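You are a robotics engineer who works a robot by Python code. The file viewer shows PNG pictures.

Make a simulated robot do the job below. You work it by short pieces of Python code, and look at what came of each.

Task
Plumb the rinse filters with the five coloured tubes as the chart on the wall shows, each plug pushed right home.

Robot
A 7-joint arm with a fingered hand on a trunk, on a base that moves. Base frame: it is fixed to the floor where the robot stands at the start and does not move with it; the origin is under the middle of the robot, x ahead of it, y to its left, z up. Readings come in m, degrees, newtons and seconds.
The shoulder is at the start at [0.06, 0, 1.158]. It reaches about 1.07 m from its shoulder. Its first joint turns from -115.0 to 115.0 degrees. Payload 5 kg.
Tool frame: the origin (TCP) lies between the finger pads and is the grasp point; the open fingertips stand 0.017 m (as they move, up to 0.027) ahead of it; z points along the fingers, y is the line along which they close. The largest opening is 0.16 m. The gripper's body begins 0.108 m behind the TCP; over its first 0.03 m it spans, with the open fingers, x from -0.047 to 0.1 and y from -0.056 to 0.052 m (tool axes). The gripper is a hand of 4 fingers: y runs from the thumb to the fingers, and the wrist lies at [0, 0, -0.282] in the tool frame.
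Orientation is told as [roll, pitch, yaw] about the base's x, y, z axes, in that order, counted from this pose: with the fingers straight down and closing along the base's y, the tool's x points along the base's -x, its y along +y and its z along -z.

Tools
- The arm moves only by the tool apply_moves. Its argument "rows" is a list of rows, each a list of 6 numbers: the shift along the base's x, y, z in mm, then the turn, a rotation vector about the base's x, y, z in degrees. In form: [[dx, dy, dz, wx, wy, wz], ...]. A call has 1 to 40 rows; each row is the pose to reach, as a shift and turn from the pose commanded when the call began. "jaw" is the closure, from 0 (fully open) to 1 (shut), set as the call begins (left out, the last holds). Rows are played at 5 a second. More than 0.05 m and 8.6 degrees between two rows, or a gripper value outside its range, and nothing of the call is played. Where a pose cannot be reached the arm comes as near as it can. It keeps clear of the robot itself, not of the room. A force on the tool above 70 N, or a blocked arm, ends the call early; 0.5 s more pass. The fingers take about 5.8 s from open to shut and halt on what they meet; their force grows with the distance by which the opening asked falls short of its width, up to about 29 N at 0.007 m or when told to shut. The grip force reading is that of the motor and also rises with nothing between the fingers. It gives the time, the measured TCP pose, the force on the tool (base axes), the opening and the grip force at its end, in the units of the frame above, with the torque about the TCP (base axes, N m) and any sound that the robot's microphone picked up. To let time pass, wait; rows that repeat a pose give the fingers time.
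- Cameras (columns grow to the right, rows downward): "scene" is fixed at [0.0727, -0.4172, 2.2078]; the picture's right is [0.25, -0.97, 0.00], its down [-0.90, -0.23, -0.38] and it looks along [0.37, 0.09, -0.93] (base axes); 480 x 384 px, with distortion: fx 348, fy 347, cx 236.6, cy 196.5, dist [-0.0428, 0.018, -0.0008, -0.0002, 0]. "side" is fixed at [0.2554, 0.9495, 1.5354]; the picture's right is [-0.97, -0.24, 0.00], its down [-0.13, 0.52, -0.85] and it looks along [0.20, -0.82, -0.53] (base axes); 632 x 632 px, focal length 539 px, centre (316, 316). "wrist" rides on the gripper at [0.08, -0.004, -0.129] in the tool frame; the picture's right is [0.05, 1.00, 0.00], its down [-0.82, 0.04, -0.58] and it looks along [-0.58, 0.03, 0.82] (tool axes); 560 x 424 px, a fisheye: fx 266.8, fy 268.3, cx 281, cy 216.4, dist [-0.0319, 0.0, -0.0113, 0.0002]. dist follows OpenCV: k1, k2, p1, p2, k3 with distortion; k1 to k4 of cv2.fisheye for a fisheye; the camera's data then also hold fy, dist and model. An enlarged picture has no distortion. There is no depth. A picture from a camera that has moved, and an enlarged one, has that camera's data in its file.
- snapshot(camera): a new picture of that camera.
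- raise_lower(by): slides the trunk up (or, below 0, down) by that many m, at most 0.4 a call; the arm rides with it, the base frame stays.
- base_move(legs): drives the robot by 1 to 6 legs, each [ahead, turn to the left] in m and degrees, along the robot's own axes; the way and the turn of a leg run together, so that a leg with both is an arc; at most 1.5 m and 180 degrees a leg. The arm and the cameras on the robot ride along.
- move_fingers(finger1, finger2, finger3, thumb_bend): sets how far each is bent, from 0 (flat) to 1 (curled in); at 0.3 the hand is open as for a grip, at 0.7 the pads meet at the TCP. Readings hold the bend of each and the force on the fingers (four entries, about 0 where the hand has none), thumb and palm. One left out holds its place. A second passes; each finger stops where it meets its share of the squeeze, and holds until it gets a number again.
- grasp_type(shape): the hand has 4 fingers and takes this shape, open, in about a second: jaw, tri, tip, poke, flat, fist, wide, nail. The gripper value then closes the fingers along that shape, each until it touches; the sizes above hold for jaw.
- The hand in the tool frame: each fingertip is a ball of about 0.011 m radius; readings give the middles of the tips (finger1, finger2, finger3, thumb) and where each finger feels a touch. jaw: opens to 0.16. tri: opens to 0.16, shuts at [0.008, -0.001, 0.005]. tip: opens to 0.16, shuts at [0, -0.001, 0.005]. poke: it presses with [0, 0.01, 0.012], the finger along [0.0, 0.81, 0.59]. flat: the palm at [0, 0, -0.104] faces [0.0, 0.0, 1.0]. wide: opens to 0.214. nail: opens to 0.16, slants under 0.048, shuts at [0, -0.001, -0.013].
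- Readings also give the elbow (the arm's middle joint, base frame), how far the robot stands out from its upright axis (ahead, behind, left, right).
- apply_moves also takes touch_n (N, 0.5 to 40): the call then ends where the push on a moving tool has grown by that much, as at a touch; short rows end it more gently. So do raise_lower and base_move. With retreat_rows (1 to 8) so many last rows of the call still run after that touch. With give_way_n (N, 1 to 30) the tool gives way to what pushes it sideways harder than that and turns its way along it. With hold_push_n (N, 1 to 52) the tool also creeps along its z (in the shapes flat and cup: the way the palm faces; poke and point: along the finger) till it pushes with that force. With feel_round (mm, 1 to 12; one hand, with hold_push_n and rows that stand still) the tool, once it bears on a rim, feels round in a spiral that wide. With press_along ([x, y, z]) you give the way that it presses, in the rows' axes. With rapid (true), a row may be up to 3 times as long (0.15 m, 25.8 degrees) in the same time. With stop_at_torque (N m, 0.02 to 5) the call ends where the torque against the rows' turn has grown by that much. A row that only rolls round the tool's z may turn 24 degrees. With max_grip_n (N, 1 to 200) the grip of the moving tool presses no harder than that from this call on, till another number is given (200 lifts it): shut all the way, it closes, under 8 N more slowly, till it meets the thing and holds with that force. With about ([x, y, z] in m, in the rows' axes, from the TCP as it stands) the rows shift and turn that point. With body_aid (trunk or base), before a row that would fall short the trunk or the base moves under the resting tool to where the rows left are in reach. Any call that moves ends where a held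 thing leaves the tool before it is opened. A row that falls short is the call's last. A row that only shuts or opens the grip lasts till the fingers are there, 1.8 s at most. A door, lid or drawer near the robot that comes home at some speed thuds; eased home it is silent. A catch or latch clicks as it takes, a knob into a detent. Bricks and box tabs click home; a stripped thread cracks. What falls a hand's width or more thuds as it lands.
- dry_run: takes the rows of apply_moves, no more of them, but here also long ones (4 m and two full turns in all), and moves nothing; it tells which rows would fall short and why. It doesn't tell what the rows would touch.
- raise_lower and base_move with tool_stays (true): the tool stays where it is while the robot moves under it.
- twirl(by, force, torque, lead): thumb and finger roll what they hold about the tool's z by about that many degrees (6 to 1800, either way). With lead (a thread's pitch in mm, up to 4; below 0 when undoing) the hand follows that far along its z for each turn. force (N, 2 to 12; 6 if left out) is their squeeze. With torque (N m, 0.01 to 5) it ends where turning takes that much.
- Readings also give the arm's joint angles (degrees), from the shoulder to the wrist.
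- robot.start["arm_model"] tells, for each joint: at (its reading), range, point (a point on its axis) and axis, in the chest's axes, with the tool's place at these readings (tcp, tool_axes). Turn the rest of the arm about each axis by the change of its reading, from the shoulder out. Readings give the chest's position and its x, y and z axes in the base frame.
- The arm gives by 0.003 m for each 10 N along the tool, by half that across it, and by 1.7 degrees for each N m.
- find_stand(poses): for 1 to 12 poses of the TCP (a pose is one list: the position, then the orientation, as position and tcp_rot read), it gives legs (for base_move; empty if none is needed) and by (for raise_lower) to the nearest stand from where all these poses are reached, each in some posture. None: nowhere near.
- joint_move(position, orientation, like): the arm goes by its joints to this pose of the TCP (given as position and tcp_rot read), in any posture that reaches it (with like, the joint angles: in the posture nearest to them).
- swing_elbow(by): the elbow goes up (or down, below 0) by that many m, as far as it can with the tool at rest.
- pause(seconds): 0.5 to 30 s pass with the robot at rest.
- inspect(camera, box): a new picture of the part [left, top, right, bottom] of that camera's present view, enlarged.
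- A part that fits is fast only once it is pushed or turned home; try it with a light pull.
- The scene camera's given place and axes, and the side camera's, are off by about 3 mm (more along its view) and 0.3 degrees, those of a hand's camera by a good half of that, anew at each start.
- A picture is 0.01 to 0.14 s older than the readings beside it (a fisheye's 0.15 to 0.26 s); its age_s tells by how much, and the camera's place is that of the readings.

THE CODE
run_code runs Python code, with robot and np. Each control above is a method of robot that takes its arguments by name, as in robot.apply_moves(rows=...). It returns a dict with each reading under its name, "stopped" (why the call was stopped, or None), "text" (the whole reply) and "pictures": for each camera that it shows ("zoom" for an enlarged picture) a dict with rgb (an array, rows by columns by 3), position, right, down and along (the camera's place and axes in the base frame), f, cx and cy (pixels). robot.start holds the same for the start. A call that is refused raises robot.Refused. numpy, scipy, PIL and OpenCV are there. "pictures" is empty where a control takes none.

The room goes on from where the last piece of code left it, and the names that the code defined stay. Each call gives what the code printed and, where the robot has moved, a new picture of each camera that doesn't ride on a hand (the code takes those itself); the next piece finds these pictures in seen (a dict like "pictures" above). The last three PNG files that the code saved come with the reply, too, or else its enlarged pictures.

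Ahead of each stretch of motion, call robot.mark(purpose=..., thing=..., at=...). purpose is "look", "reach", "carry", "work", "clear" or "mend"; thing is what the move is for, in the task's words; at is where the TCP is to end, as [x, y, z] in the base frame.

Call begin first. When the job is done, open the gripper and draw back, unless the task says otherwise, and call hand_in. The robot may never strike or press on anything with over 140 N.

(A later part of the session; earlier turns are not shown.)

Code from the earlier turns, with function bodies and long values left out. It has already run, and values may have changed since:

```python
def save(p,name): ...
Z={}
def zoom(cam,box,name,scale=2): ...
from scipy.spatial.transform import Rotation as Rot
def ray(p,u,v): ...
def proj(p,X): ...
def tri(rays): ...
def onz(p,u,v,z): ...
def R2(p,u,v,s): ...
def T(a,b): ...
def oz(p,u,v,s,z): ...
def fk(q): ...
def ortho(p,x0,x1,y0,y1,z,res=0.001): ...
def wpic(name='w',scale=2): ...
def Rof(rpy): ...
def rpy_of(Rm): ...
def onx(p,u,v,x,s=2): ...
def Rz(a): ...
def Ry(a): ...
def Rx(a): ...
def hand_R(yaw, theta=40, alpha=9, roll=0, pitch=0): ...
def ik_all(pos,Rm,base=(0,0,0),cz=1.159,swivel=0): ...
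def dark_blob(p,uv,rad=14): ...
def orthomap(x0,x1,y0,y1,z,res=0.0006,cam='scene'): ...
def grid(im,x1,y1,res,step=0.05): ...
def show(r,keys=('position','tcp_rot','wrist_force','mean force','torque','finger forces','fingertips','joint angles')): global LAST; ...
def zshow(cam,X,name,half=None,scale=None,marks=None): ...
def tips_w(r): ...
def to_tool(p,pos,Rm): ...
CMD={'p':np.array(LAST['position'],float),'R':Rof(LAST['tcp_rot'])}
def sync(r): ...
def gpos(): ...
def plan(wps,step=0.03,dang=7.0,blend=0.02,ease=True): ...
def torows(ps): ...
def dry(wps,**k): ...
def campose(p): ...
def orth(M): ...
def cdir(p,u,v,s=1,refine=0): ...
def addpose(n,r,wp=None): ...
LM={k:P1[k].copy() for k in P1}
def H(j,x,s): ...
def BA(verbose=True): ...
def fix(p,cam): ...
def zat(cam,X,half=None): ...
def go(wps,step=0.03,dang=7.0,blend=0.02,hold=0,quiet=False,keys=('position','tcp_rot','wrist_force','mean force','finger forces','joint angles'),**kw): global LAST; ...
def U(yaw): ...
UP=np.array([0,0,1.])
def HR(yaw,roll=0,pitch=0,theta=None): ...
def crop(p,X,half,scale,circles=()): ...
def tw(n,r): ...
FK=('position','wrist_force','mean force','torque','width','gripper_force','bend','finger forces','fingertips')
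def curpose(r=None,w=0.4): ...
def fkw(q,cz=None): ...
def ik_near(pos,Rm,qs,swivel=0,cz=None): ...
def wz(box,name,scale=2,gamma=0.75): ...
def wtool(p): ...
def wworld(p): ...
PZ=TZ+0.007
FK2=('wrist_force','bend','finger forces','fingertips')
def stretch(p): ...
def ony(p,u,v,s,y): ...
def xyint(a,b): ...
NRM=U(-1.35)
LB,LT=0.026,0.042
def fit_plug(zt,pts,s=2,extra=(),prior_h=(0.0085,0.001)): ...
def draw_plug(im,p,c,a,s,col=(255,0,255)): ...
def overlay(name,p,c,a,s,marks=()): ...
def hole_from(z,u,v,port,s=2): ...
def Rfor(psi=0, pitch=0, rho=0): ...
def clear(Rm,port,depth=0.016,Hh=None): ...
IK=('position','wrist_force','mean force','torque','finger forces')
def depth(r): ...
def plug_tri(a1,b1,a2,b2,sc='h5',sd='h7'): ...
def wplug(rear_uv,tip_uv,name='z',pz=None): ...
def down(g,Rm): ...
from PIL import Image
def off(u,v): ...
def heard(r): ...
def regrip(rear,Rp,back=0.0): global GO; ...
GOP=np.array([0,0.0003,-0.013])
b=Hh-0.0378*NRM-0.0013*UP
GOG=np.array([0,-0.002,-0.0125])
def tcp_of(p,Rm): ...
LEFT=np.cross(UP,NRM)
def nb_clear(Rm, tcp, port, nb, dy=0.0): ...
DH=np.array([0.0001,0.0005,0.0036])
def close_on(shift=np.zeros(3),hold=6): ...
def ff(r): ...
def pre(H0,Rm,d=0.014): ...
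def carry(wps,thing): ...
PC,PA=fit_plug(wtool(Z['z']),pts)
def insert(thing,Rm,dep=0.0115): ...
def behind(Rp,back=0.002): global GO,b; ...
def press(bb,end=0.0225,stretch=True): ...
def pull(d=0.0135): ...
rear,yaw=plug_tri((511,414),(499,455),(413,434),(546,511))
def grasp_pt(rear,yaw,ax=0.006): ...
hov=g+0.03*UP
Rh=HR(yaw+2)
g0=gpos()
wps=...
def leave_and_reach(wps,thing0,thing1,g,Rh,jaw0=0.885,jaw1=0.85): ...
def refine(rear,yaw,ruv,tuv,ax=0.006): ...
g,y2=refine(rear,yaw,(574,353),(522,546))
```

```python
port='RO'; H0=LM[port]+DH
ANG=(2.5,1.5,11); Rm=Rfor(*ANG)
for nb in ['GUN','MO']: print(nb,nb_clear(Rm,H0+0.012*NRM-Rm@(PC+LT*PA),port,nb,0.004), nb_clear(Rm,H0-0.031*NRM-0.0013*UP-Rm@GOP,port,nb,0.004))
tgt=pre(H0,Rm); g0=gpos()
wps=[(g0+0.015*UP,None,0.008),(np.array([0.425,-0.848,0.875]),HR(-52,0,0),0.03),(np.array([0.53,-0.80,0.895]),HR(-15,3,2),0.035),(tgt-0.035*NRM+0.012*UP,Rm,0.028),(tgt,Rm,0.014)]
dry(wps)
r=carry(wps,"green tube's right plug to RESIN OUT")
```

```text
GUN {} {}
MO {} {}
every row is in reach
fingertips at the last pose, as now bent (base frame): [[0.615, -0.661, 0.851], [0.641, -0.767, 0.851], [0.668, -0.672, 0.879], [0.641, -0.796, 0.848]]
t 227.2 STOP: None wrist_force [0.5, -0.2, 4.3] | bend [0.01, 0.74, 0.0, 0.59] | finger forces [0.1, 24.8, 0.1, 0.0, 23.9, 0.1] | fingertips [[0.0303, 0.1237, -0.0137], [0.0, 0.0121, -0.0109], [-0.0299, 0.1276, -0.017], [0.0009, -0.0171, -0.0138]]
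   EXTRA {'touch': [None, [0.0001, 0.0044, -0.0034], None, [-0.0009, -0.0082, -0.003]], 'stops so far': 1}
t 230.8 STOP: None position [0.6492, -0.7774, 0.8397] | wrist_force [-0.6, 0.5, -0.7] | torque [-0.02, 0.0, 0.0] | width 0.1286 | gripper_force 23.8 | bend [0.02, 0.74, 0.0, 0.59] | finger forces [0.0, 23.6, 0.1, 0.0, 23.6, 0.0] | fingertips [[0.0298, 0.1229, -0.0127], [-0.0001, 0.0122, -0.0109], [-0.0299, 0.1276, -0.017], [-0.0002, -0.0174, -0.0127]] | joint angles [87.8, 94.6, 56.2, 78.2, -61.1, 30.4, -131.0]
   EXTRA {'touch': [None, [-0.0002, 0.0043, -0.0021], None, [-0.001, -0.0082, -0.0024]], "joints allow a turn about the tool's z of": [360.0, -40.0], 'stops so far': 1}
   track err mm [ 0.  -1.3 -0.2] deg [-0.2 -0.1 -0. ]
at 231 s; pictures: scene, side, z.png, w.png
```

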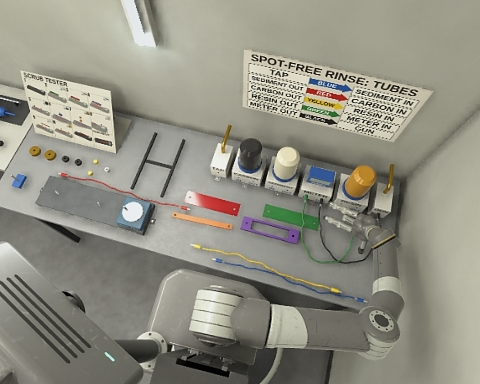

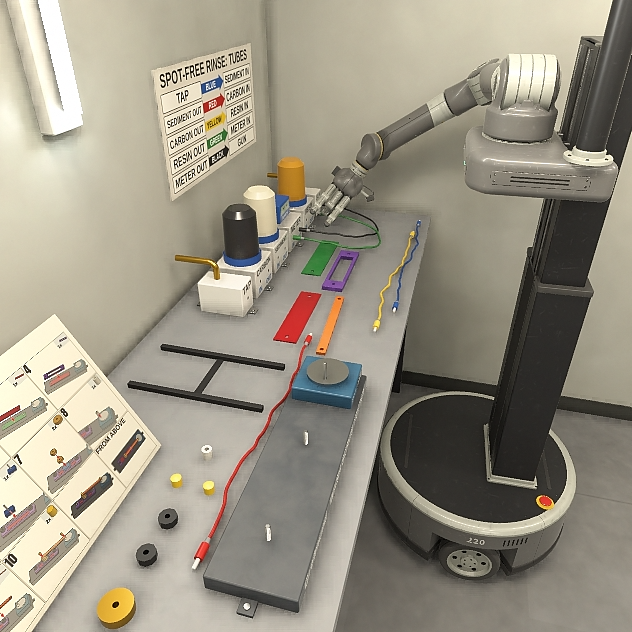

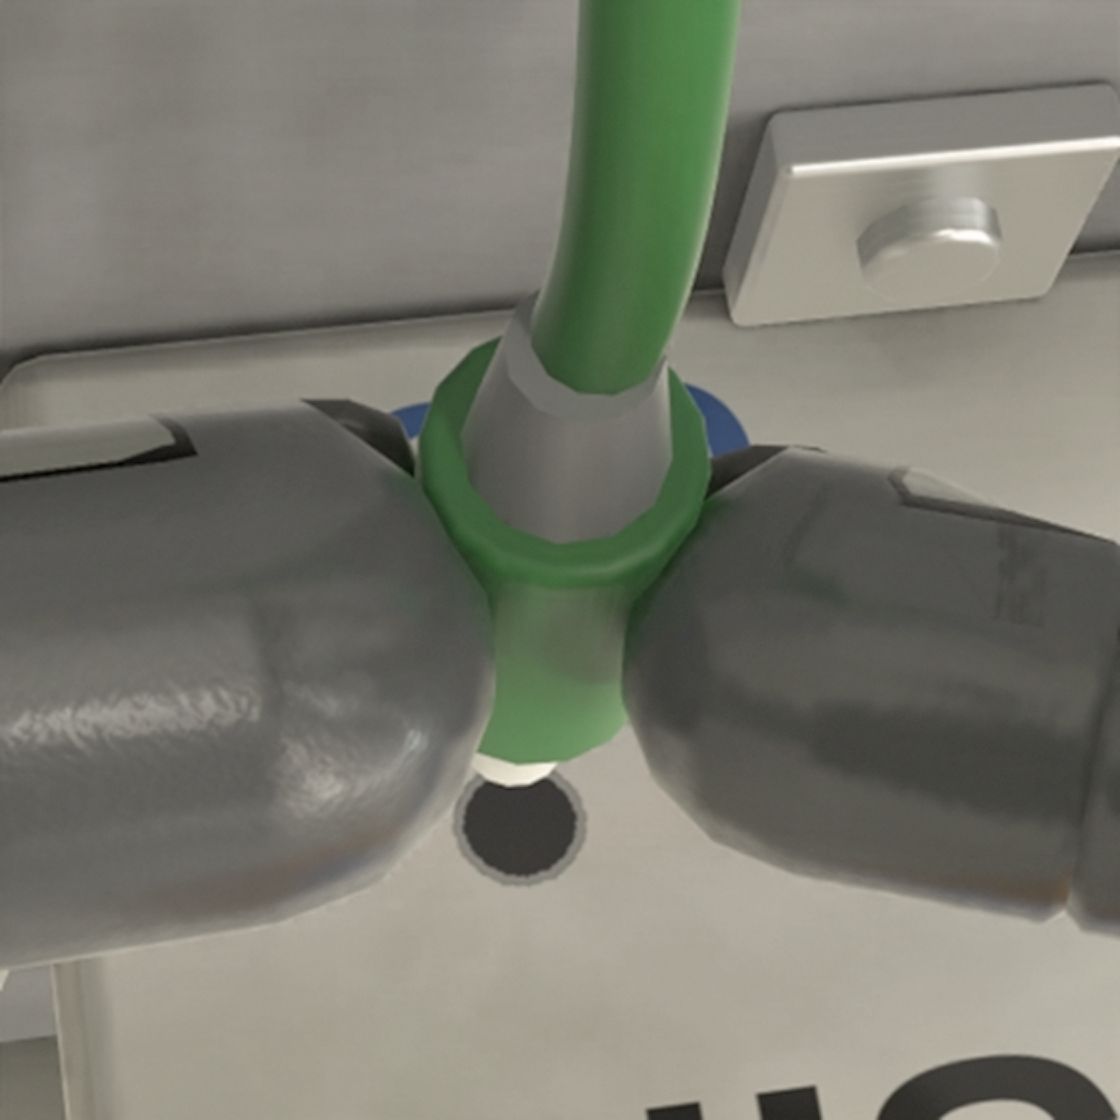

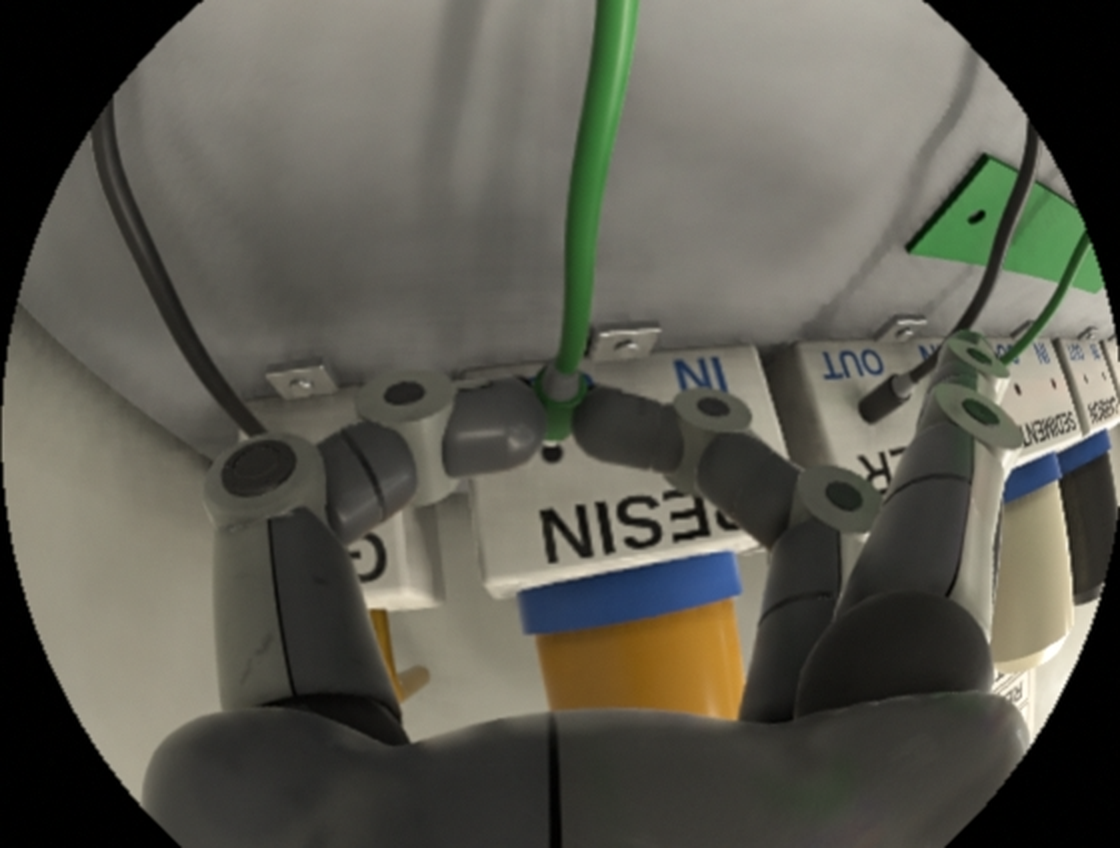

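```python
print([l for l in r['text'].split('\n') if l.startswith(('elbow','stands'))])
pts={'rear':[(419,460),(422,425),(437,385),(470,352),(500,337),(672,368),(700,410),(711,460),(706,500),(570,587),(520,580),(625,577)],'front':[(480,751),(505,759),(556,762),(595,748),(624,725)],'pin':[(473,767),(488,780),(515,786),(542,780),(555,766)]}
PC,PA=fit_plug(wtool(Z['z']),pts)
GO=PC+LT*PA
Hh=off(520,822)
print(PC,PA,Hh-LM[port]); Rm=Rfor(*ANG); print(np.degrees(Rot.from_matrix(Rm@CMD['R'].T).as_rotvec()))
clear(Rm,port,0.011)
dry([(Hh-0.005*NRM,Rm,0.004),(Hh+0.013*NRM,Rm,0.004)])
```

```text
['elbow: [0.1705, -0.7416, 1.2851]', 'stands out: [0.616, 0.302, 0.345, 0.535]']
plug rear fwd,left,up mm / yaw,pitch [-6.5  1.  -8.3 -2.1  1.8] +- [0.5 0.  0.2 0.1 0.2] rms 0.41
H2 [ 0.6929 -0.7782  0.8416] hole - tip: fwd,left,up mm [14.9957  1.6859  0.3658]
[ 0.0102 -0.002  -0.009 ] [-0.8268 -0.037   0.5612] [0.     0.0013 0.0044]
[ 0.0073 -1.1784  1.4049]
f3nail gap 6.0 y -0.648 z 0.893 | f3tip gap 2.6 y -0.658 z 0.889 | f3dip gap 9.2 y -0.678 z 0.898 | thumb gap 11.6 y -0.797 z 0.843 | thnail gap 12.3 y -0.788 z 0.840 | f2nail gap 14.3 y -0.773 z 0.842 | thdip gap 12.1 y -0.820 z 0.843 | thpip gap 27.4 y -0.853 z 0.865 | block gap 26.0 y -0.801 z 0.960 | wrist gap 179.6 y -0.830 z 1.060
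every row is in reach
fingertips at the last pose, as now bent (base frame): [[0.637, -0.657, 0.855], [0.669, -0.767, 0.85], [0.683, -0.657, 0.894], [0.67, -0.796, 0.846]]
at 231 s; pictures: scene, side
```

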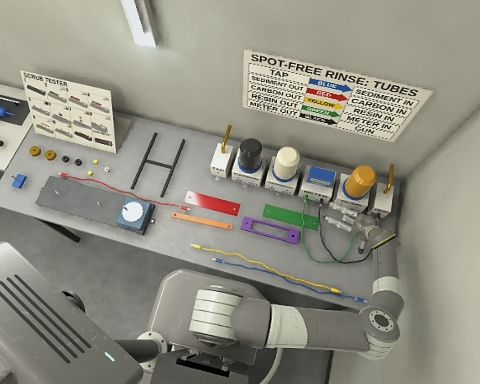

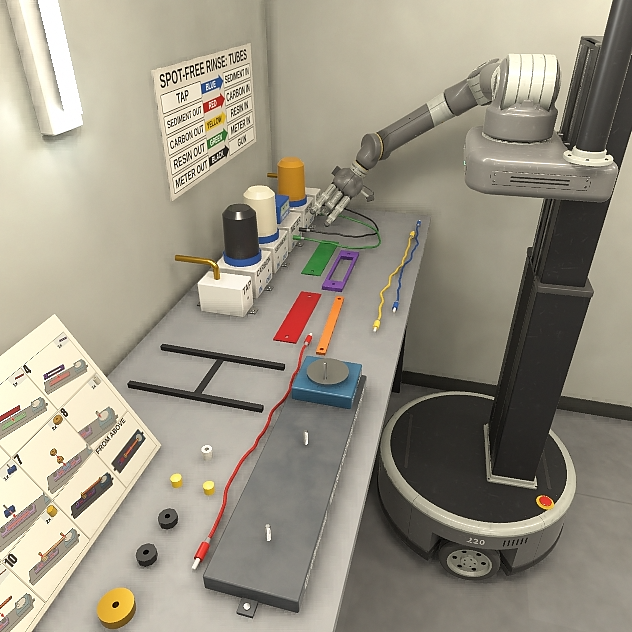

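```python
def behind(Rp,back=0.002,d=0.0412):
    global GO,b
    GO=GOP.copy()
    g=gpos(); b=Hh-d*NRM-0.0018*UP-0.0006*LEFT
    wp=[(g-back*NRM,None,back/3),(b+0.005*UP+0.003*NRM,Rp,0.005),(b,Rp,0.003)]
    return go(wp,blend=0.0005,jaw=0.885,keys=IK+('bend',))
Rm=Rfor(1.5,1.3,11.5)
r=insert("push green tube's plug home in RESIN OUT",Rm,dep=0.0135)
if not r['stopped'] or depth(r)>8:
    r=behind(Rm,back=0.0025 if not r['stopped'] else 0.0006)
wz([230,165,330,241],'z')
```

```text
t 233.9 STOP: None position [0.6747, -0.7761, 0.839] | wrist_force [-3.4, 1.3, -1.0] | torque [0.0, -0.04, 0.03] | finger forces [0.0, 24.4, 0.1, 0.1, 22.9, 0.0]
   EXTRA {'touch': [None, [0.0004, 0.0053, -0.0034], None, [0.0002, -0.0095, -0.0018]], "joints allow a turn about the tool's z of": [360.0, -40.0], 'stops so far': 1}
   track err mm [-3.  -0.3 -0.7] deg [ 0.   0.3 -0. ]
depth 10.5
t 236.8 STOP: None position [0.659, -0.7757, 0.8285] | wrist_force [0.2, 1.5, 0.0] | torque [-0.01, 0.02, -0.02] | finger forces [0.0, 0.0, 0.0, 0.0, 0.1, 0.0] | bend [0.01, 0.71, 0.01, 0.56]
   EXTRA {"joints allow a turn about the tool's z of": [360.0, -40.0], 'stops so far': 1}
   track err mm [-0.2 -0.  -0.9] deg [-0.   0.1 -0.2]
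at 237 s; pictures: scene, side, z.png
```

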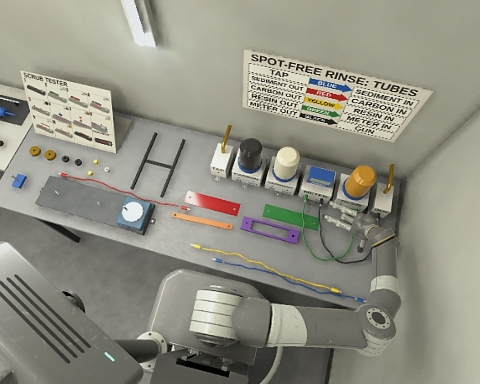

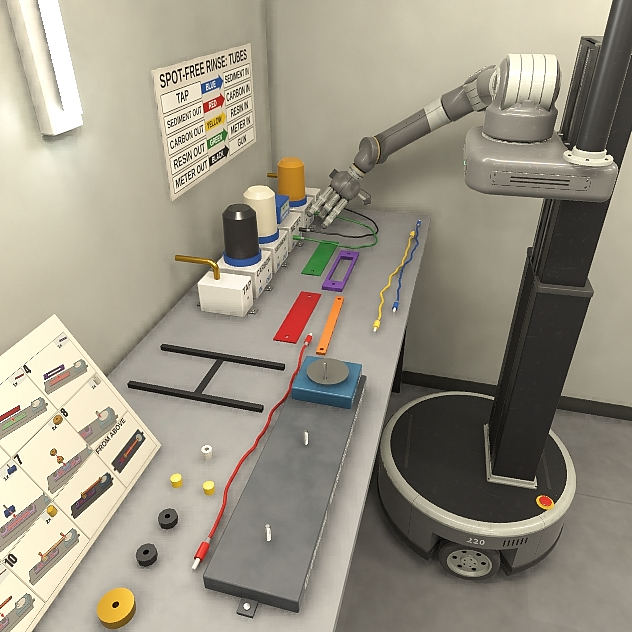

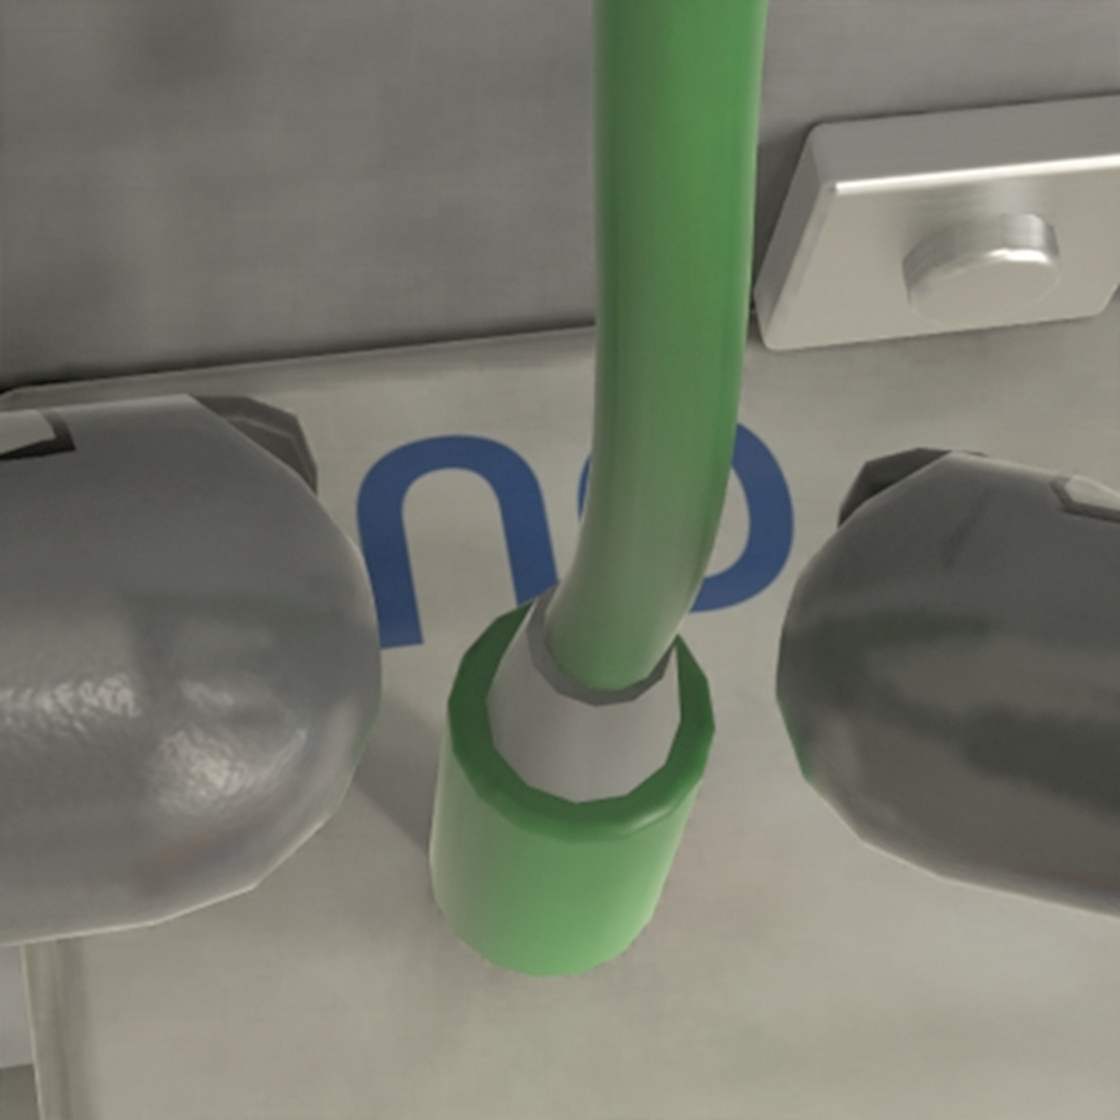

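```python
def press(bb,end=0.0225,stretch=True):
    r=go([(bb+0.0002*NRM,None,0.003)],hold=1,jaw=0.975,keys=IK+('bend','fingertips'))
    if stretch:
        r=robot.move_fingers(finger1=0.0,finger3=0.0); show(r,FK2)
    e=Hh-end*NRM-0.001*UP+((bb-Hh)@LEFT)*LEFT
    r=go([(e,None,0.002)],hold=1,keys=IK+('bend','fingertips')); print('HEARD',heard(r))
    return r
r=press(b)
wz([230,165,330,241],'z')
if heard(r): r=pull()
X=np.array([0.374,-0.165,PZ])
zshow('scene',X,'h5'); zshow('side',X,'h7',half=30)
```

```text
t 238.5 STOP: None position [0.6589, -0.7759, 0.8288] | wrist_force [-2.5, 0.3, 0.0] | torque [0.04, 0.0, -0.02] | finger forces [0.0, 2.2, 0.1, 0.0, 2.5, 0.1] | bend [0.18, 0.74, 0.18, 0.86] | fingertips [[0.0299, 0.1049, -0.0012], [0.0003, 0.0111, -0.0117], [-0.0301, 0.105, -0.001], [0.0001, -0.0161, -0.0135]]
   EXTRA {'touch': [None, [-0.0011, 0.0034, -0.0117], None, [-0.0014, -0.0056, -0.0123]], "joints allow a turn about the tool's z of": [360.0, -40.0], 'stops so far': 1}
   track err mm [-0.5 -0.2 -0.6] deg [-0.1  0.1 -0.3]
t 239.5 STOP: None wrist_force [-1.8, 0.9, 0.8] | bend [0.0, 0.74, 0.01, 0.6] | finger forces [0.0, 1.9, 0.0, 0.0, 2.2, 0.0] | fingertips [[0.0294, 0.1259, -0.0156], [0.0002, 0.0117, -0.0116], [-0.0299, 0.1252, -0.0157], [0.0001, -0.0161, -0.0135]]
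   EXTRA {'touch': [None, [-0.0007, 0.0033, -0.0116], None, [-0.0009, -0.0055, -0.0121]], 'stops so far': 1}
t 242.0 STOP: None position [0.6696, -0.7765, 0.8291] | wrist_force [-18.8, 2.5, -0.4] | torque [-0.05, -0.17, -0.04] | finger forces [0.0, 10.9, 0.0, 0.0, 6.3, 0.1] | bend [0.0, 0.74, 0.01, 0.86] | fingertips [[0.0294, 0.1259, -0.0156], [0.0002, 0.0119, -0.0122], [-0.0298, 0.1266, -0.0165], [-0.0002, -0.0153, -0.0156]]
   EXTRA {'touch': [None, [-0.0029, 0.0054, -0.0103], None, [-0.0044, -0.0063, -0.0107]], "joints allow a turn about the tool's z of": [360.0, -40.0], 'heard': 'snap', 'stops so far': 1}
   track err mm [-8.3 -0.4 -1.1] deg [-0.   0.2 -0.1]
HEARD ['heard: snap']
t 243.6 STOP: None position [0.6663, -0.7751, 0.8291] | wrist_force [3.2, 1.4, -0.4] | torque [-0.01, 0.05, -0.02] | finger forces [0.0, 1.9, 0.1, 0.0, 0.9, 0.0]
   EXTRA {'touch': [None, [-0.0012, 0.0026, -0.0112], None, [-0.0015, -0.0048, -0.0114]], "joints allow a turn about the tool's z of": [360.0, -40.0], 'stops so far': 1}
   track err mm [ 1.9  0.7 -1.1] deg [-0.1  0.2 -0.1]
HEARD []
at 244 s; pictures: scene, side, z.png, h5.png, h7.png
```

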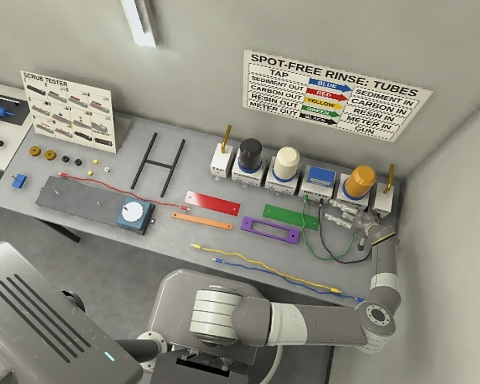

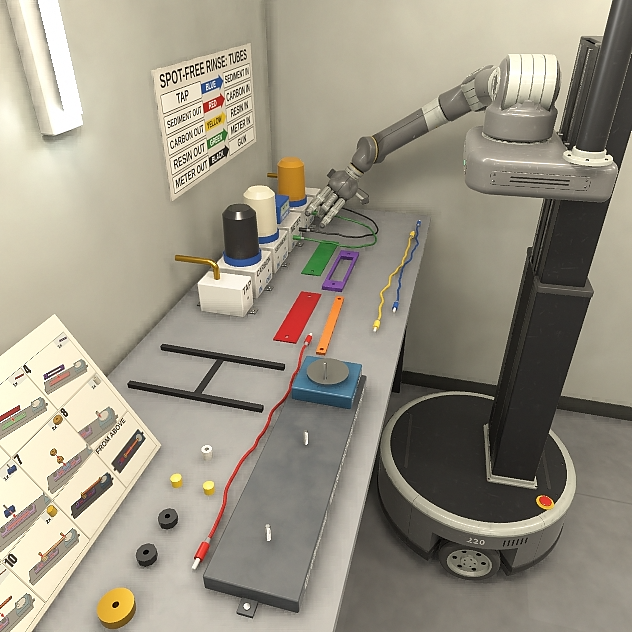

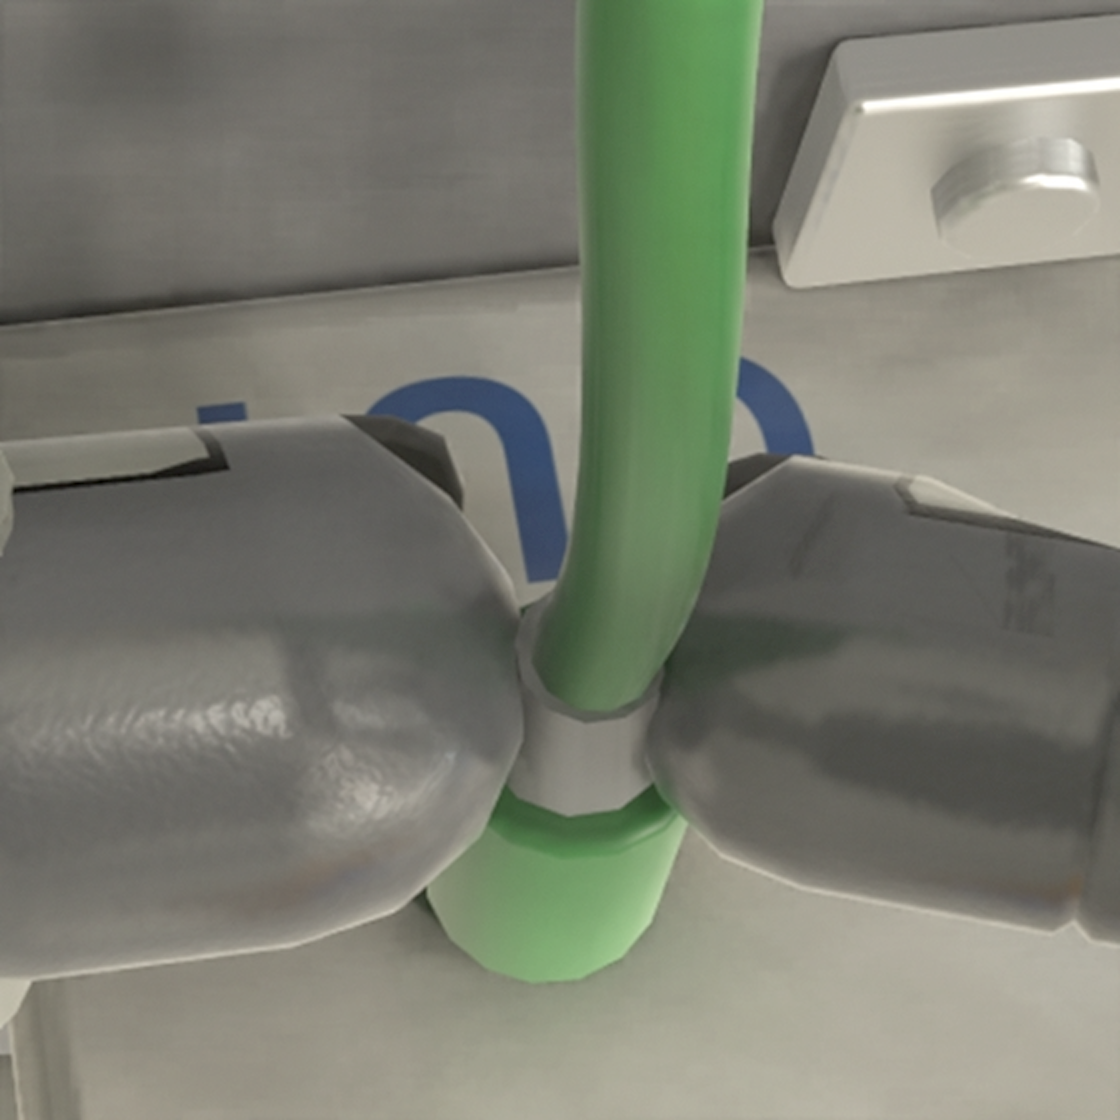

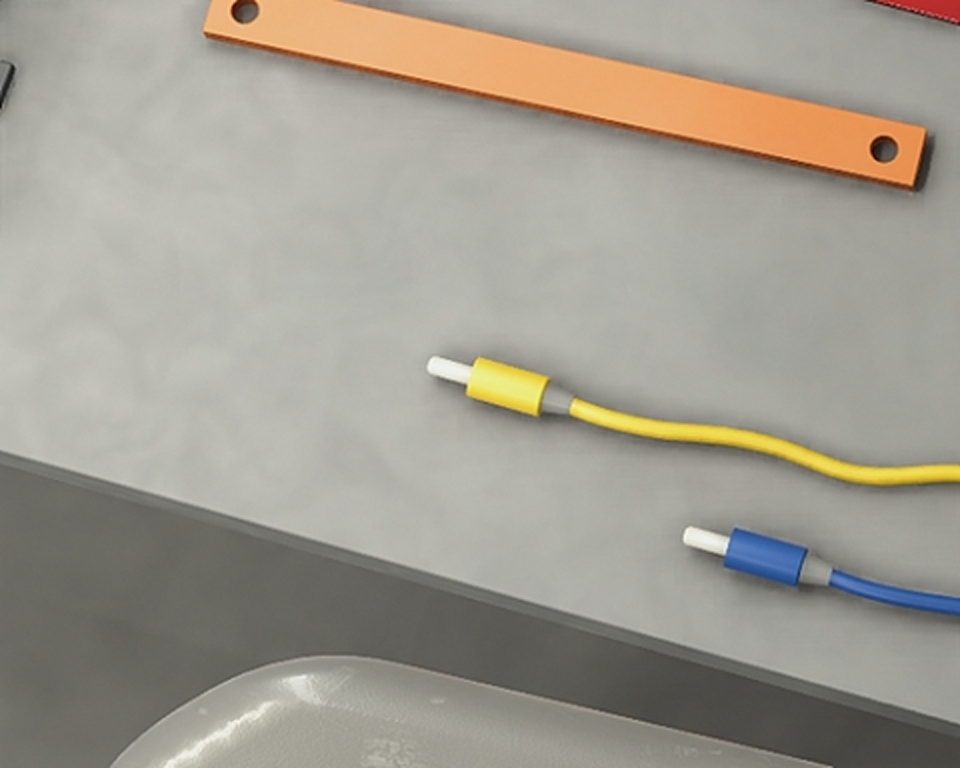

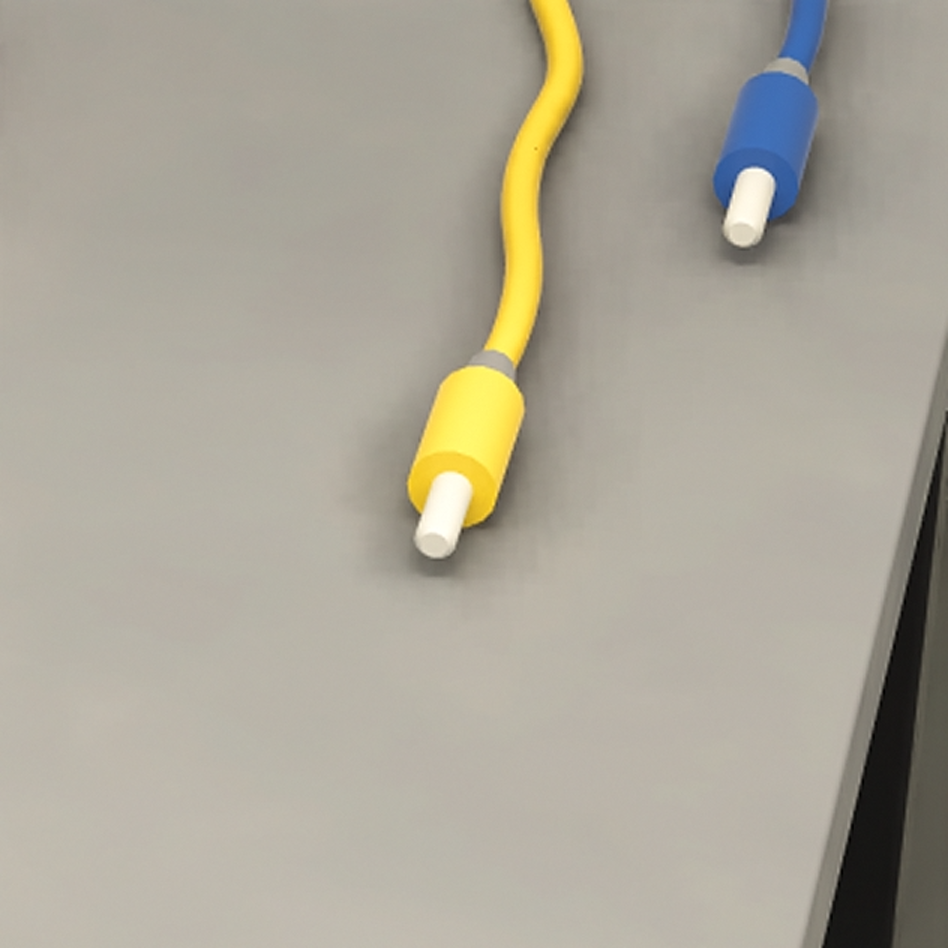

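```python
print(plug_tri((428,365),(434,543),(573,406),(497,367)))
print(plug_tri((683,536),(742,233),(832,578),(790,74)))
im=orthomap(0.27,0.75,-0.96,-0.36,0.802)
im2=grid(im,0.75,-0.36,0.0006)
(Image.fromarray(im2) if not hasattr(im2,'save') else im2).save('m.png')
X=np.array([0.356,-0.75,PZ])
zshow('scene',X,'h5'); zshow('side',X,'h7',half=30)
```

```text
tip [ 0.375  -0.1432  0.8056] tail [ 0.3732 -0.1958  0.8054] len 0.0527 yaw 88.1 rear [ 0.3736 -0.1855  0.8054] [0.     0.0004]
(array([ 0.3736, -0.1855,  0.8054]), np.float64(88.06400713715324))
tip [ 0.3398 -0.245   0.8056] tail [ 0.3383 -0.2979  0.8055] len 0.0529 yaw 88.4 rear [ 0.3386 -0.2874  0.8055] [0.0001 0.0002]
(array([ 0.3386, -0.2874,  0.8055]), np.float64(88.3812084386304))
at 244 s; pictures: m.png, h5.png, h7.png
```

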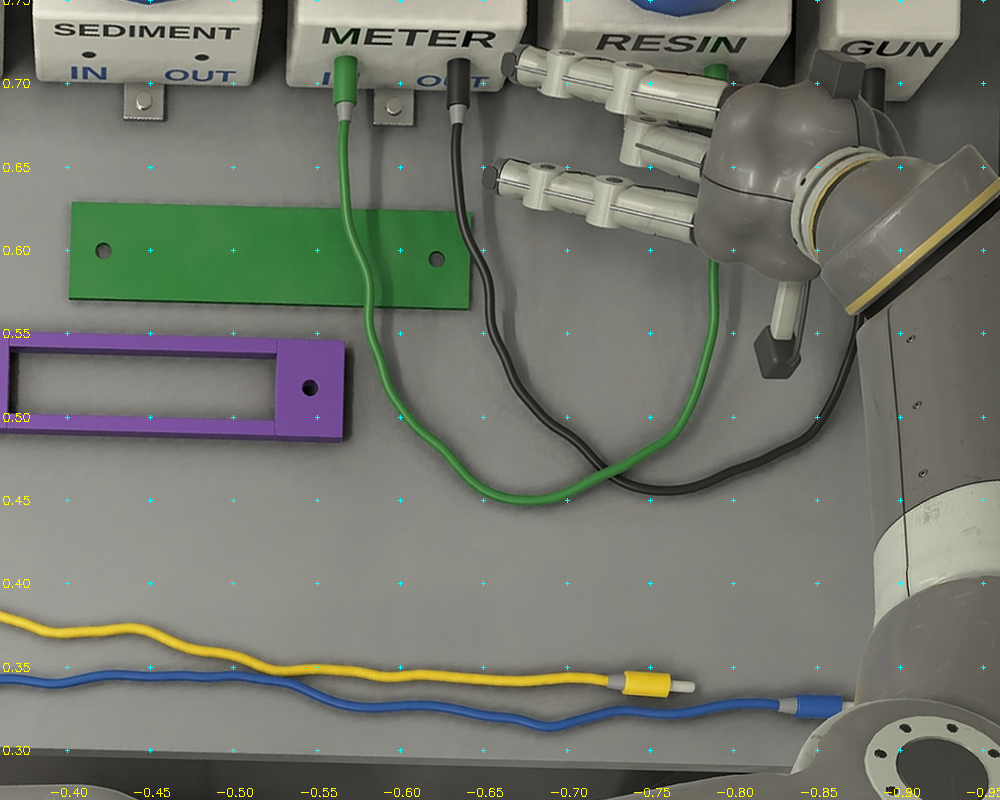

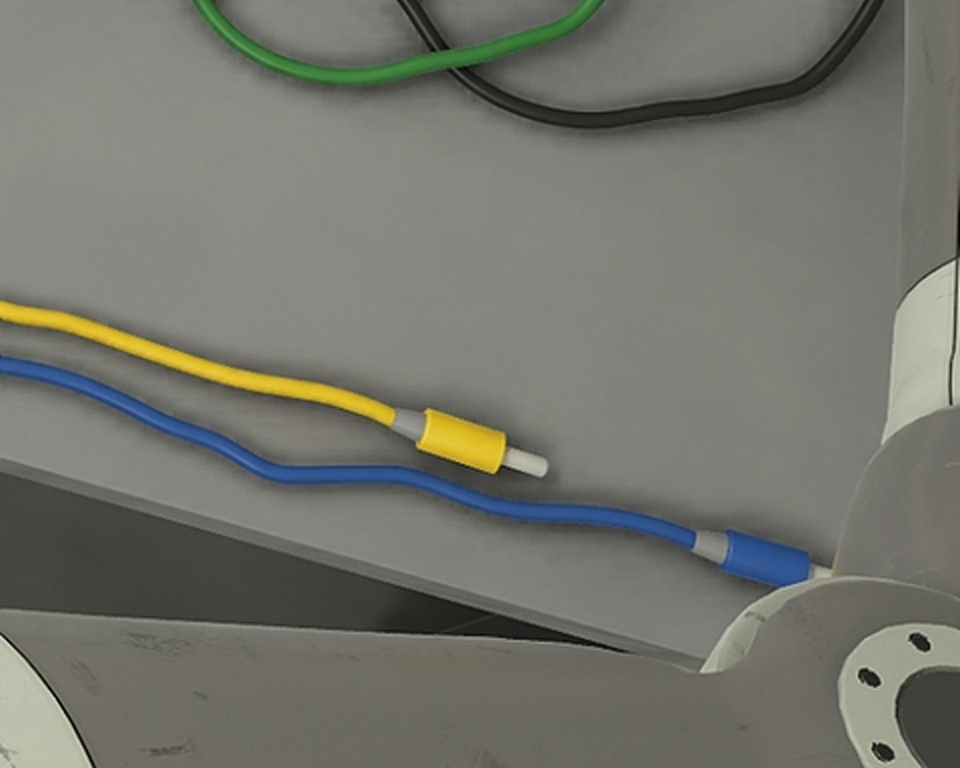

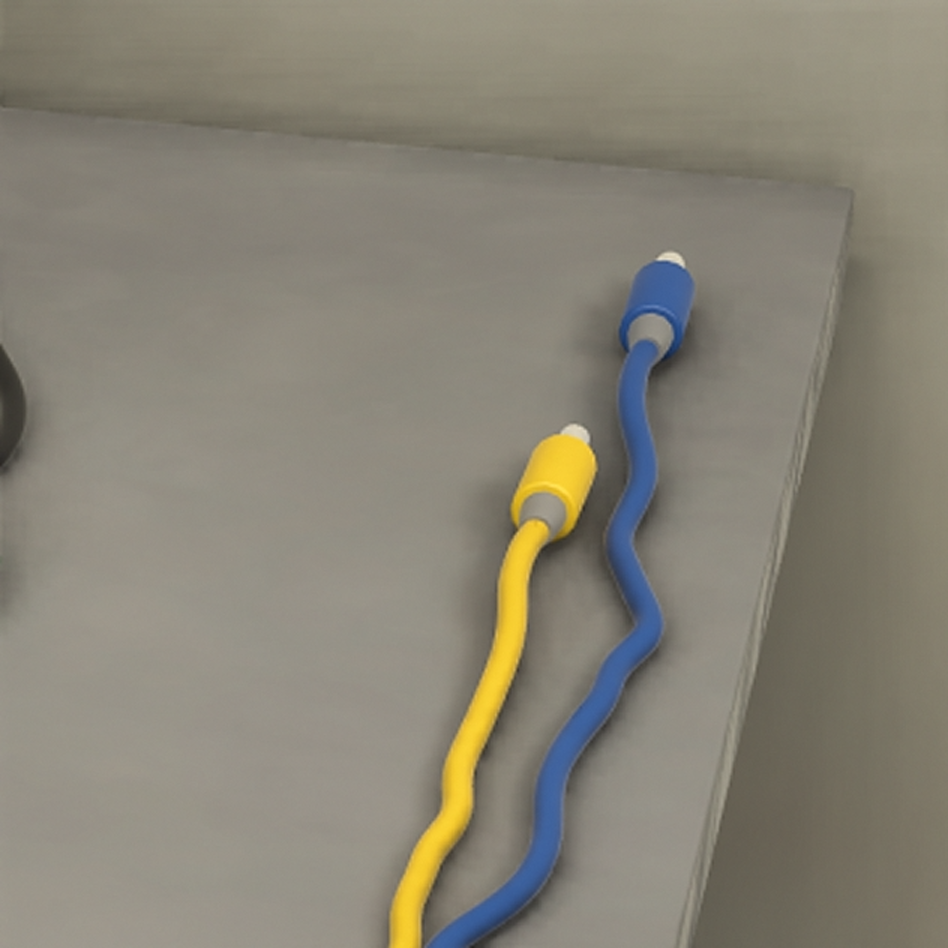

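```python
rear,yaw=np.array([0.3736,-0.1855,0.8054]),88.1
GO=GOG.copy()
g=grasp_pt(rear,yaw); hov=g+0.03*UP; Rh=HR(yaw+2)
g0=gpos()
wps=[(g0+0.001*UP,None,0.0005),(g0+0.028*UP-0.008*NRM,None,0.014),(np.array([0.585,-0.70,0.92]),HR(12,0,8),0.04),(np.array([0.49,-0.47,0.935]),HR(50,0,12),0.045),(np.array([0.41,-0.28,0.905]),HR(80,0,5),0.045),(hov+np.array([0.002,-0.008,0.015]),Rh,0.035),(hov,Rh,0.018)]
dry(wps)
```

```text
every row is in reach
fingertips at the last pose, as now bent (base frame): [[0.25, -0.217, 0.845], [0.362, -0.18, 0.846], [0.25, -0.168, 0.881], [0.39, -0.18, 0.846]]
at 244 s; pictures: scene, side
```

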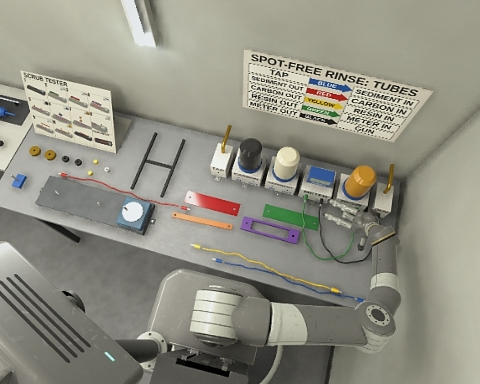

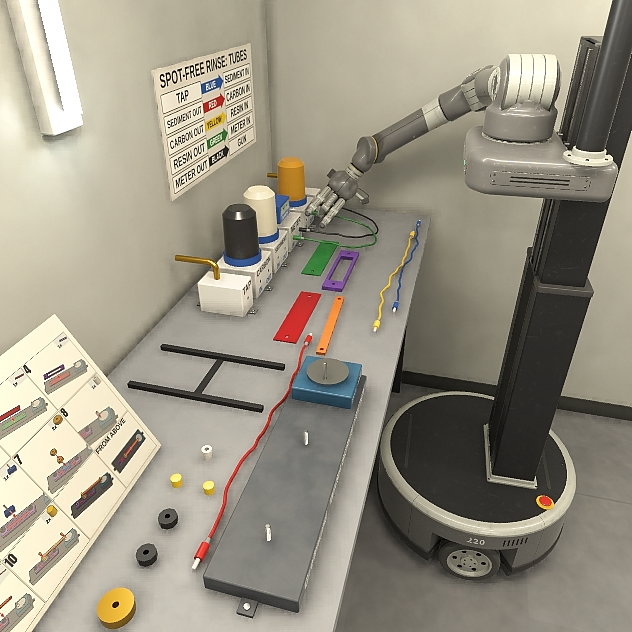

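```python
r=leave_and_reach(wps,"green tube in RESIN OUT","yellow tube's left plug",g,Rh,jaw0=0.85)
zshow('side',LM['RO'],'h6',half=22)
```

```text
t 245.6 STOP: None position [0.6553, -0.7752, 0.8586] | wrist_force [0.4, -0.7, 0.1] | torque [-0.01, -0.02, 0.02] | finger forces [0.0, 0.1, 0.1, 0.0, 0.1, 0.1]
   EXTRA {"joints allow a turn about the tool's z of": [360.0, -40.0], 'stops so far': 1}
   track err mm [-1.1  0.4  0.4] deg [-0.1  0.2 -0.1]
t 249.8 STOP: None position [0.3708, -0.1721, 0.836] | wrist_force [0.5, -0.1, -0.4] | torque [-0.01, -0.01, -0.02] | width 0.0257 | gripper_force 0.1 | bend [0.01, 0.69, 0.02, 0.54] | finger forces [0.0, 0.0, 0.0, 0.0, 0.0, 0.1] | fingertips [[0.0303, 0.125, -0.0154], [0.0001, 0.0233, -0.0119], [-0.0298, 0.125, -0.0156], [-0.0004, -0.0247, -0.014]] | joint angles [57.3, 95.1, 44.7, 129.3, -110.3, 31.5, -123.7] | elbow [0.351, -0.6647, 1.2753]
   EXTRA {"joints allow a turn about the tool's z of": [80.0, -130.0], 'stops so far': 1}
   track err mm [-2.3  0.4 -0.7] deg [ 0.1 -0.  -0.2]
at 250 s; pictures: scene, side, z.png, h6.png
```

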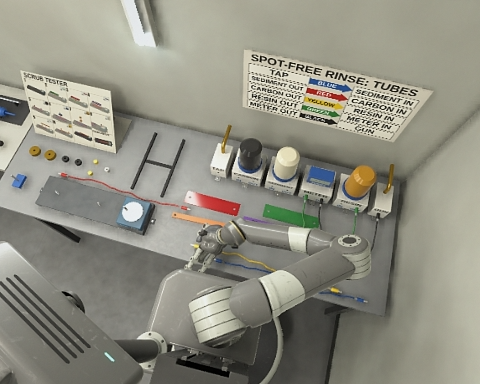

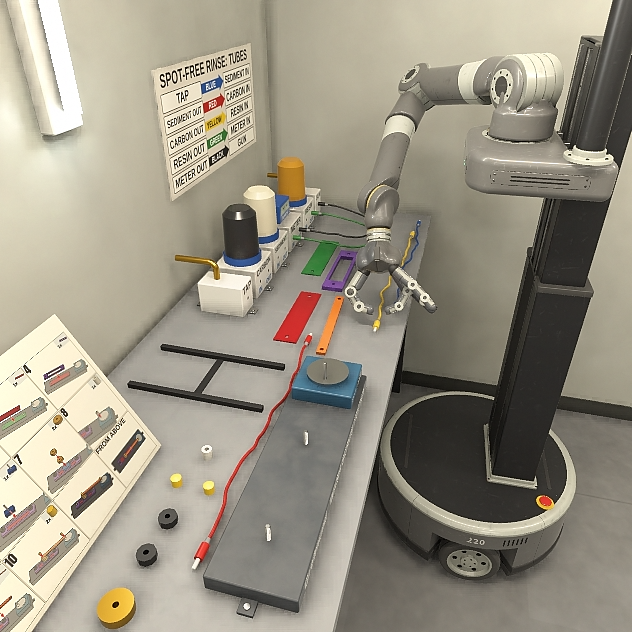

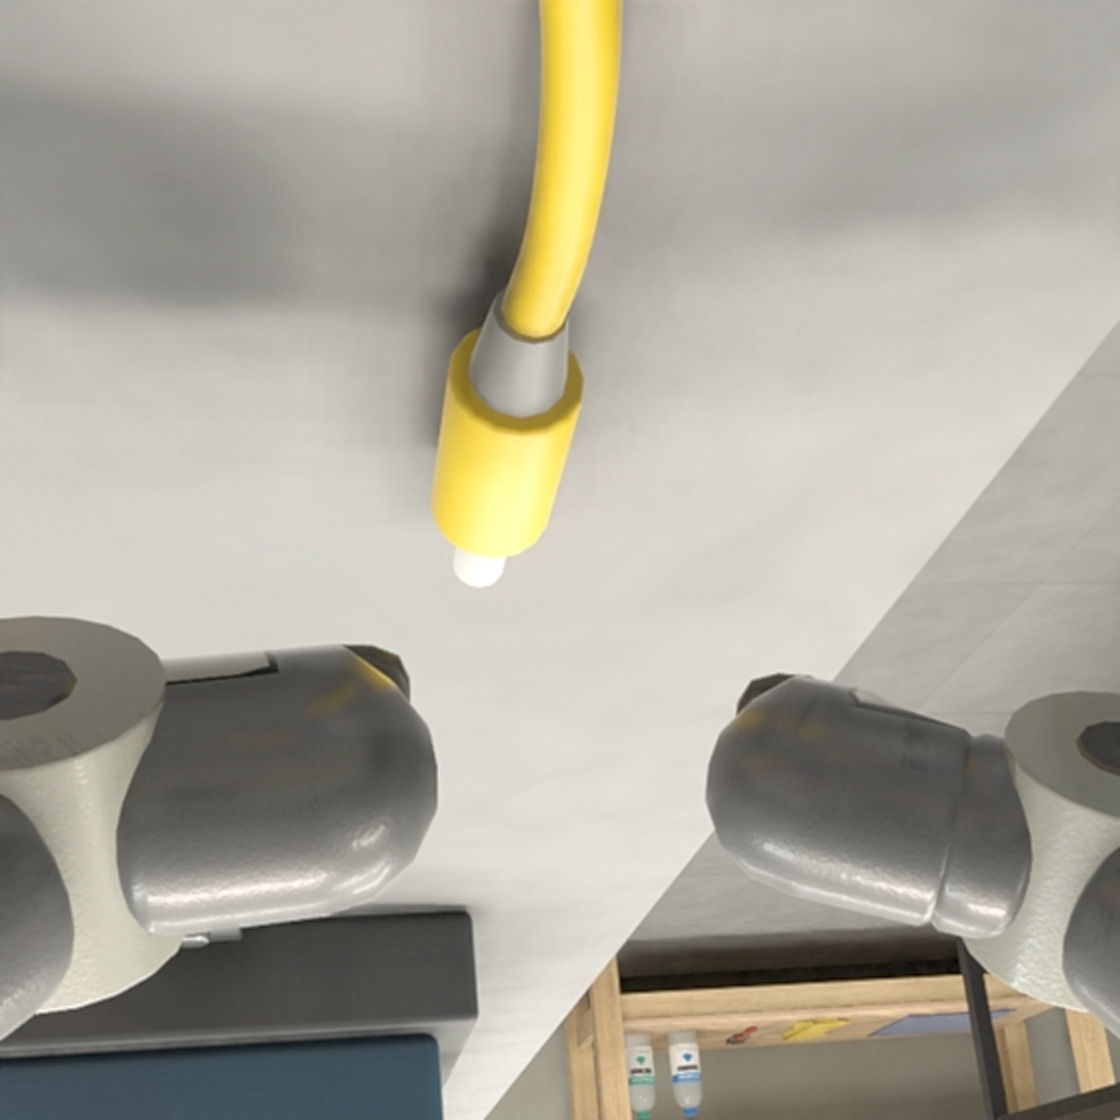

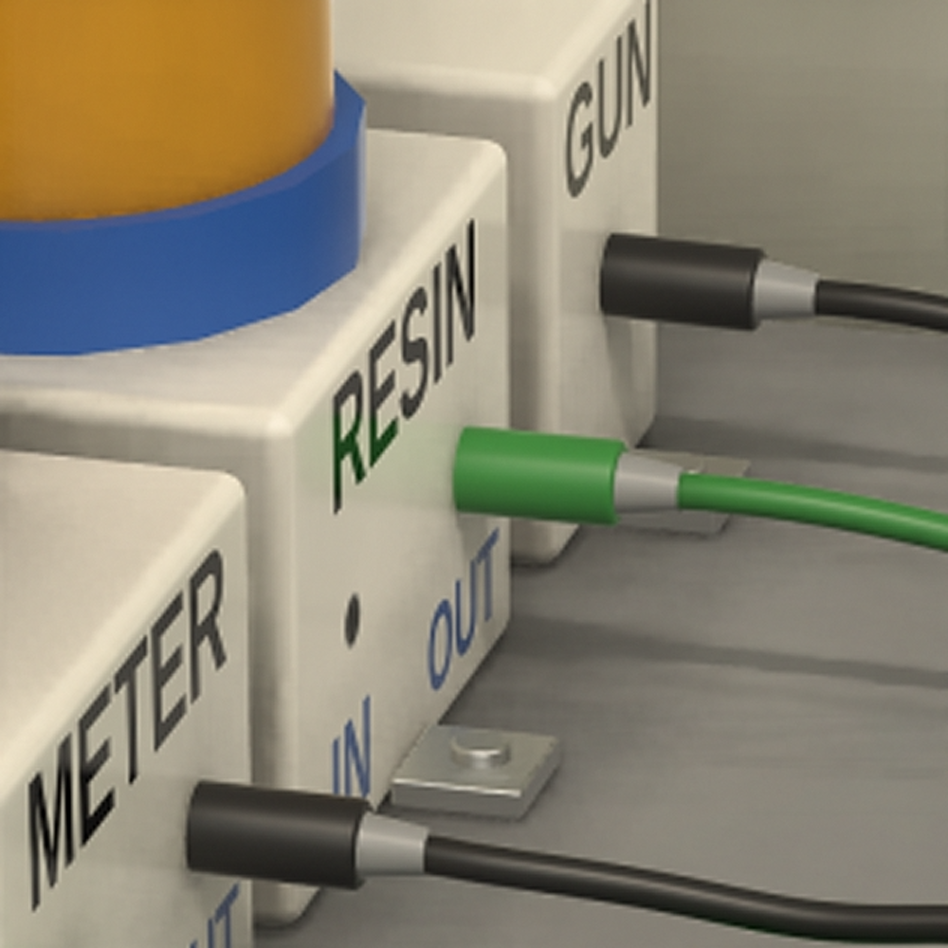

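```python
def pick(ruv,tuv,ax=0.006):
    global g,r
    g,y2=refine(rear,yaw,ruv,tuv,ax)
    print(g, gpos())
    if np.linalg.norm((g-gpos())[:2])<0.007:
        r=down(g,Rh)
        if gpos()[2]<0.8185:
            r=close_on(hold=5)
    wz([230,165,330,241],'z')
pick((516,378),(479,562))
```

```text
wrist rear [ 0.3775 -0.1848  0.806 ] yaw 88.6 len 0.0387
wrist - tri: along, left mm 0.829113319188124 -3.8536336461083023
[ 0.3801 -0.1793  0.8165] [ 0.3759 -0.1794  0.8462]
t 252.7 STOP: stopped in row 12: the force on the tool changed by as much as was asked; the commanded pose now lies on the row's line, as far along as the tool got wrist_force [0.1, 0.5, 1.9] | finger forces [0.0, 0.1, 0.1, 0.1, 1.9, 0.0]
   EXTRA {'touch': [None, None, None, [0.0083, -0.0257, -0.0024]], "joints allow a turn about the tool's z of": [70.0, -130.0], 'stops so far': 1, 'stopped in row 12': "the force on the tool changed by as much as was asked; the commanded pose now lies on the row's line, as far along as the tool got"}
   track err mm [0. 0. 0.] deg [0. 0. 0.]
pinch at [ 0.3819 -0.1804  0.8157]
t 254.4 STOP: None position [0.3757, -0.1742, 0.8049] | wrist_force [-0.6, -0.1, 1.6] | mean force [0.13, 0.15, 1.91] | torque [-0.02, -0.03, -0.01] | width 0.0055 | gripper_force 25.3 | bend [0.13, 0.74, 0.13, 0.59] | finger forces [0.1, 16.7, 0.0, 0.0, 16.9, 0.0] | fingertips [[0.0296, 0.11, -0.0029], [-0.0002, 0.0123, -0.0124], [-0.0298, 0.1121, -0.0052], [-0.0001, -0.0175, -0.014]]
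   EXTRA {'touch': [None, [0.0012, 0.0049, -0.0027], None, [-0.0008, -0.0096, -0.0031]], "joints allow a turn about the tool's z of": [60.0, -120.0], 'stops so far': 1}
   track err mm [-2.5 -0.9  0. ] deg [-0.1 -0.1 -0.2]
at 254 s; pictures: scene, side, z.png
```

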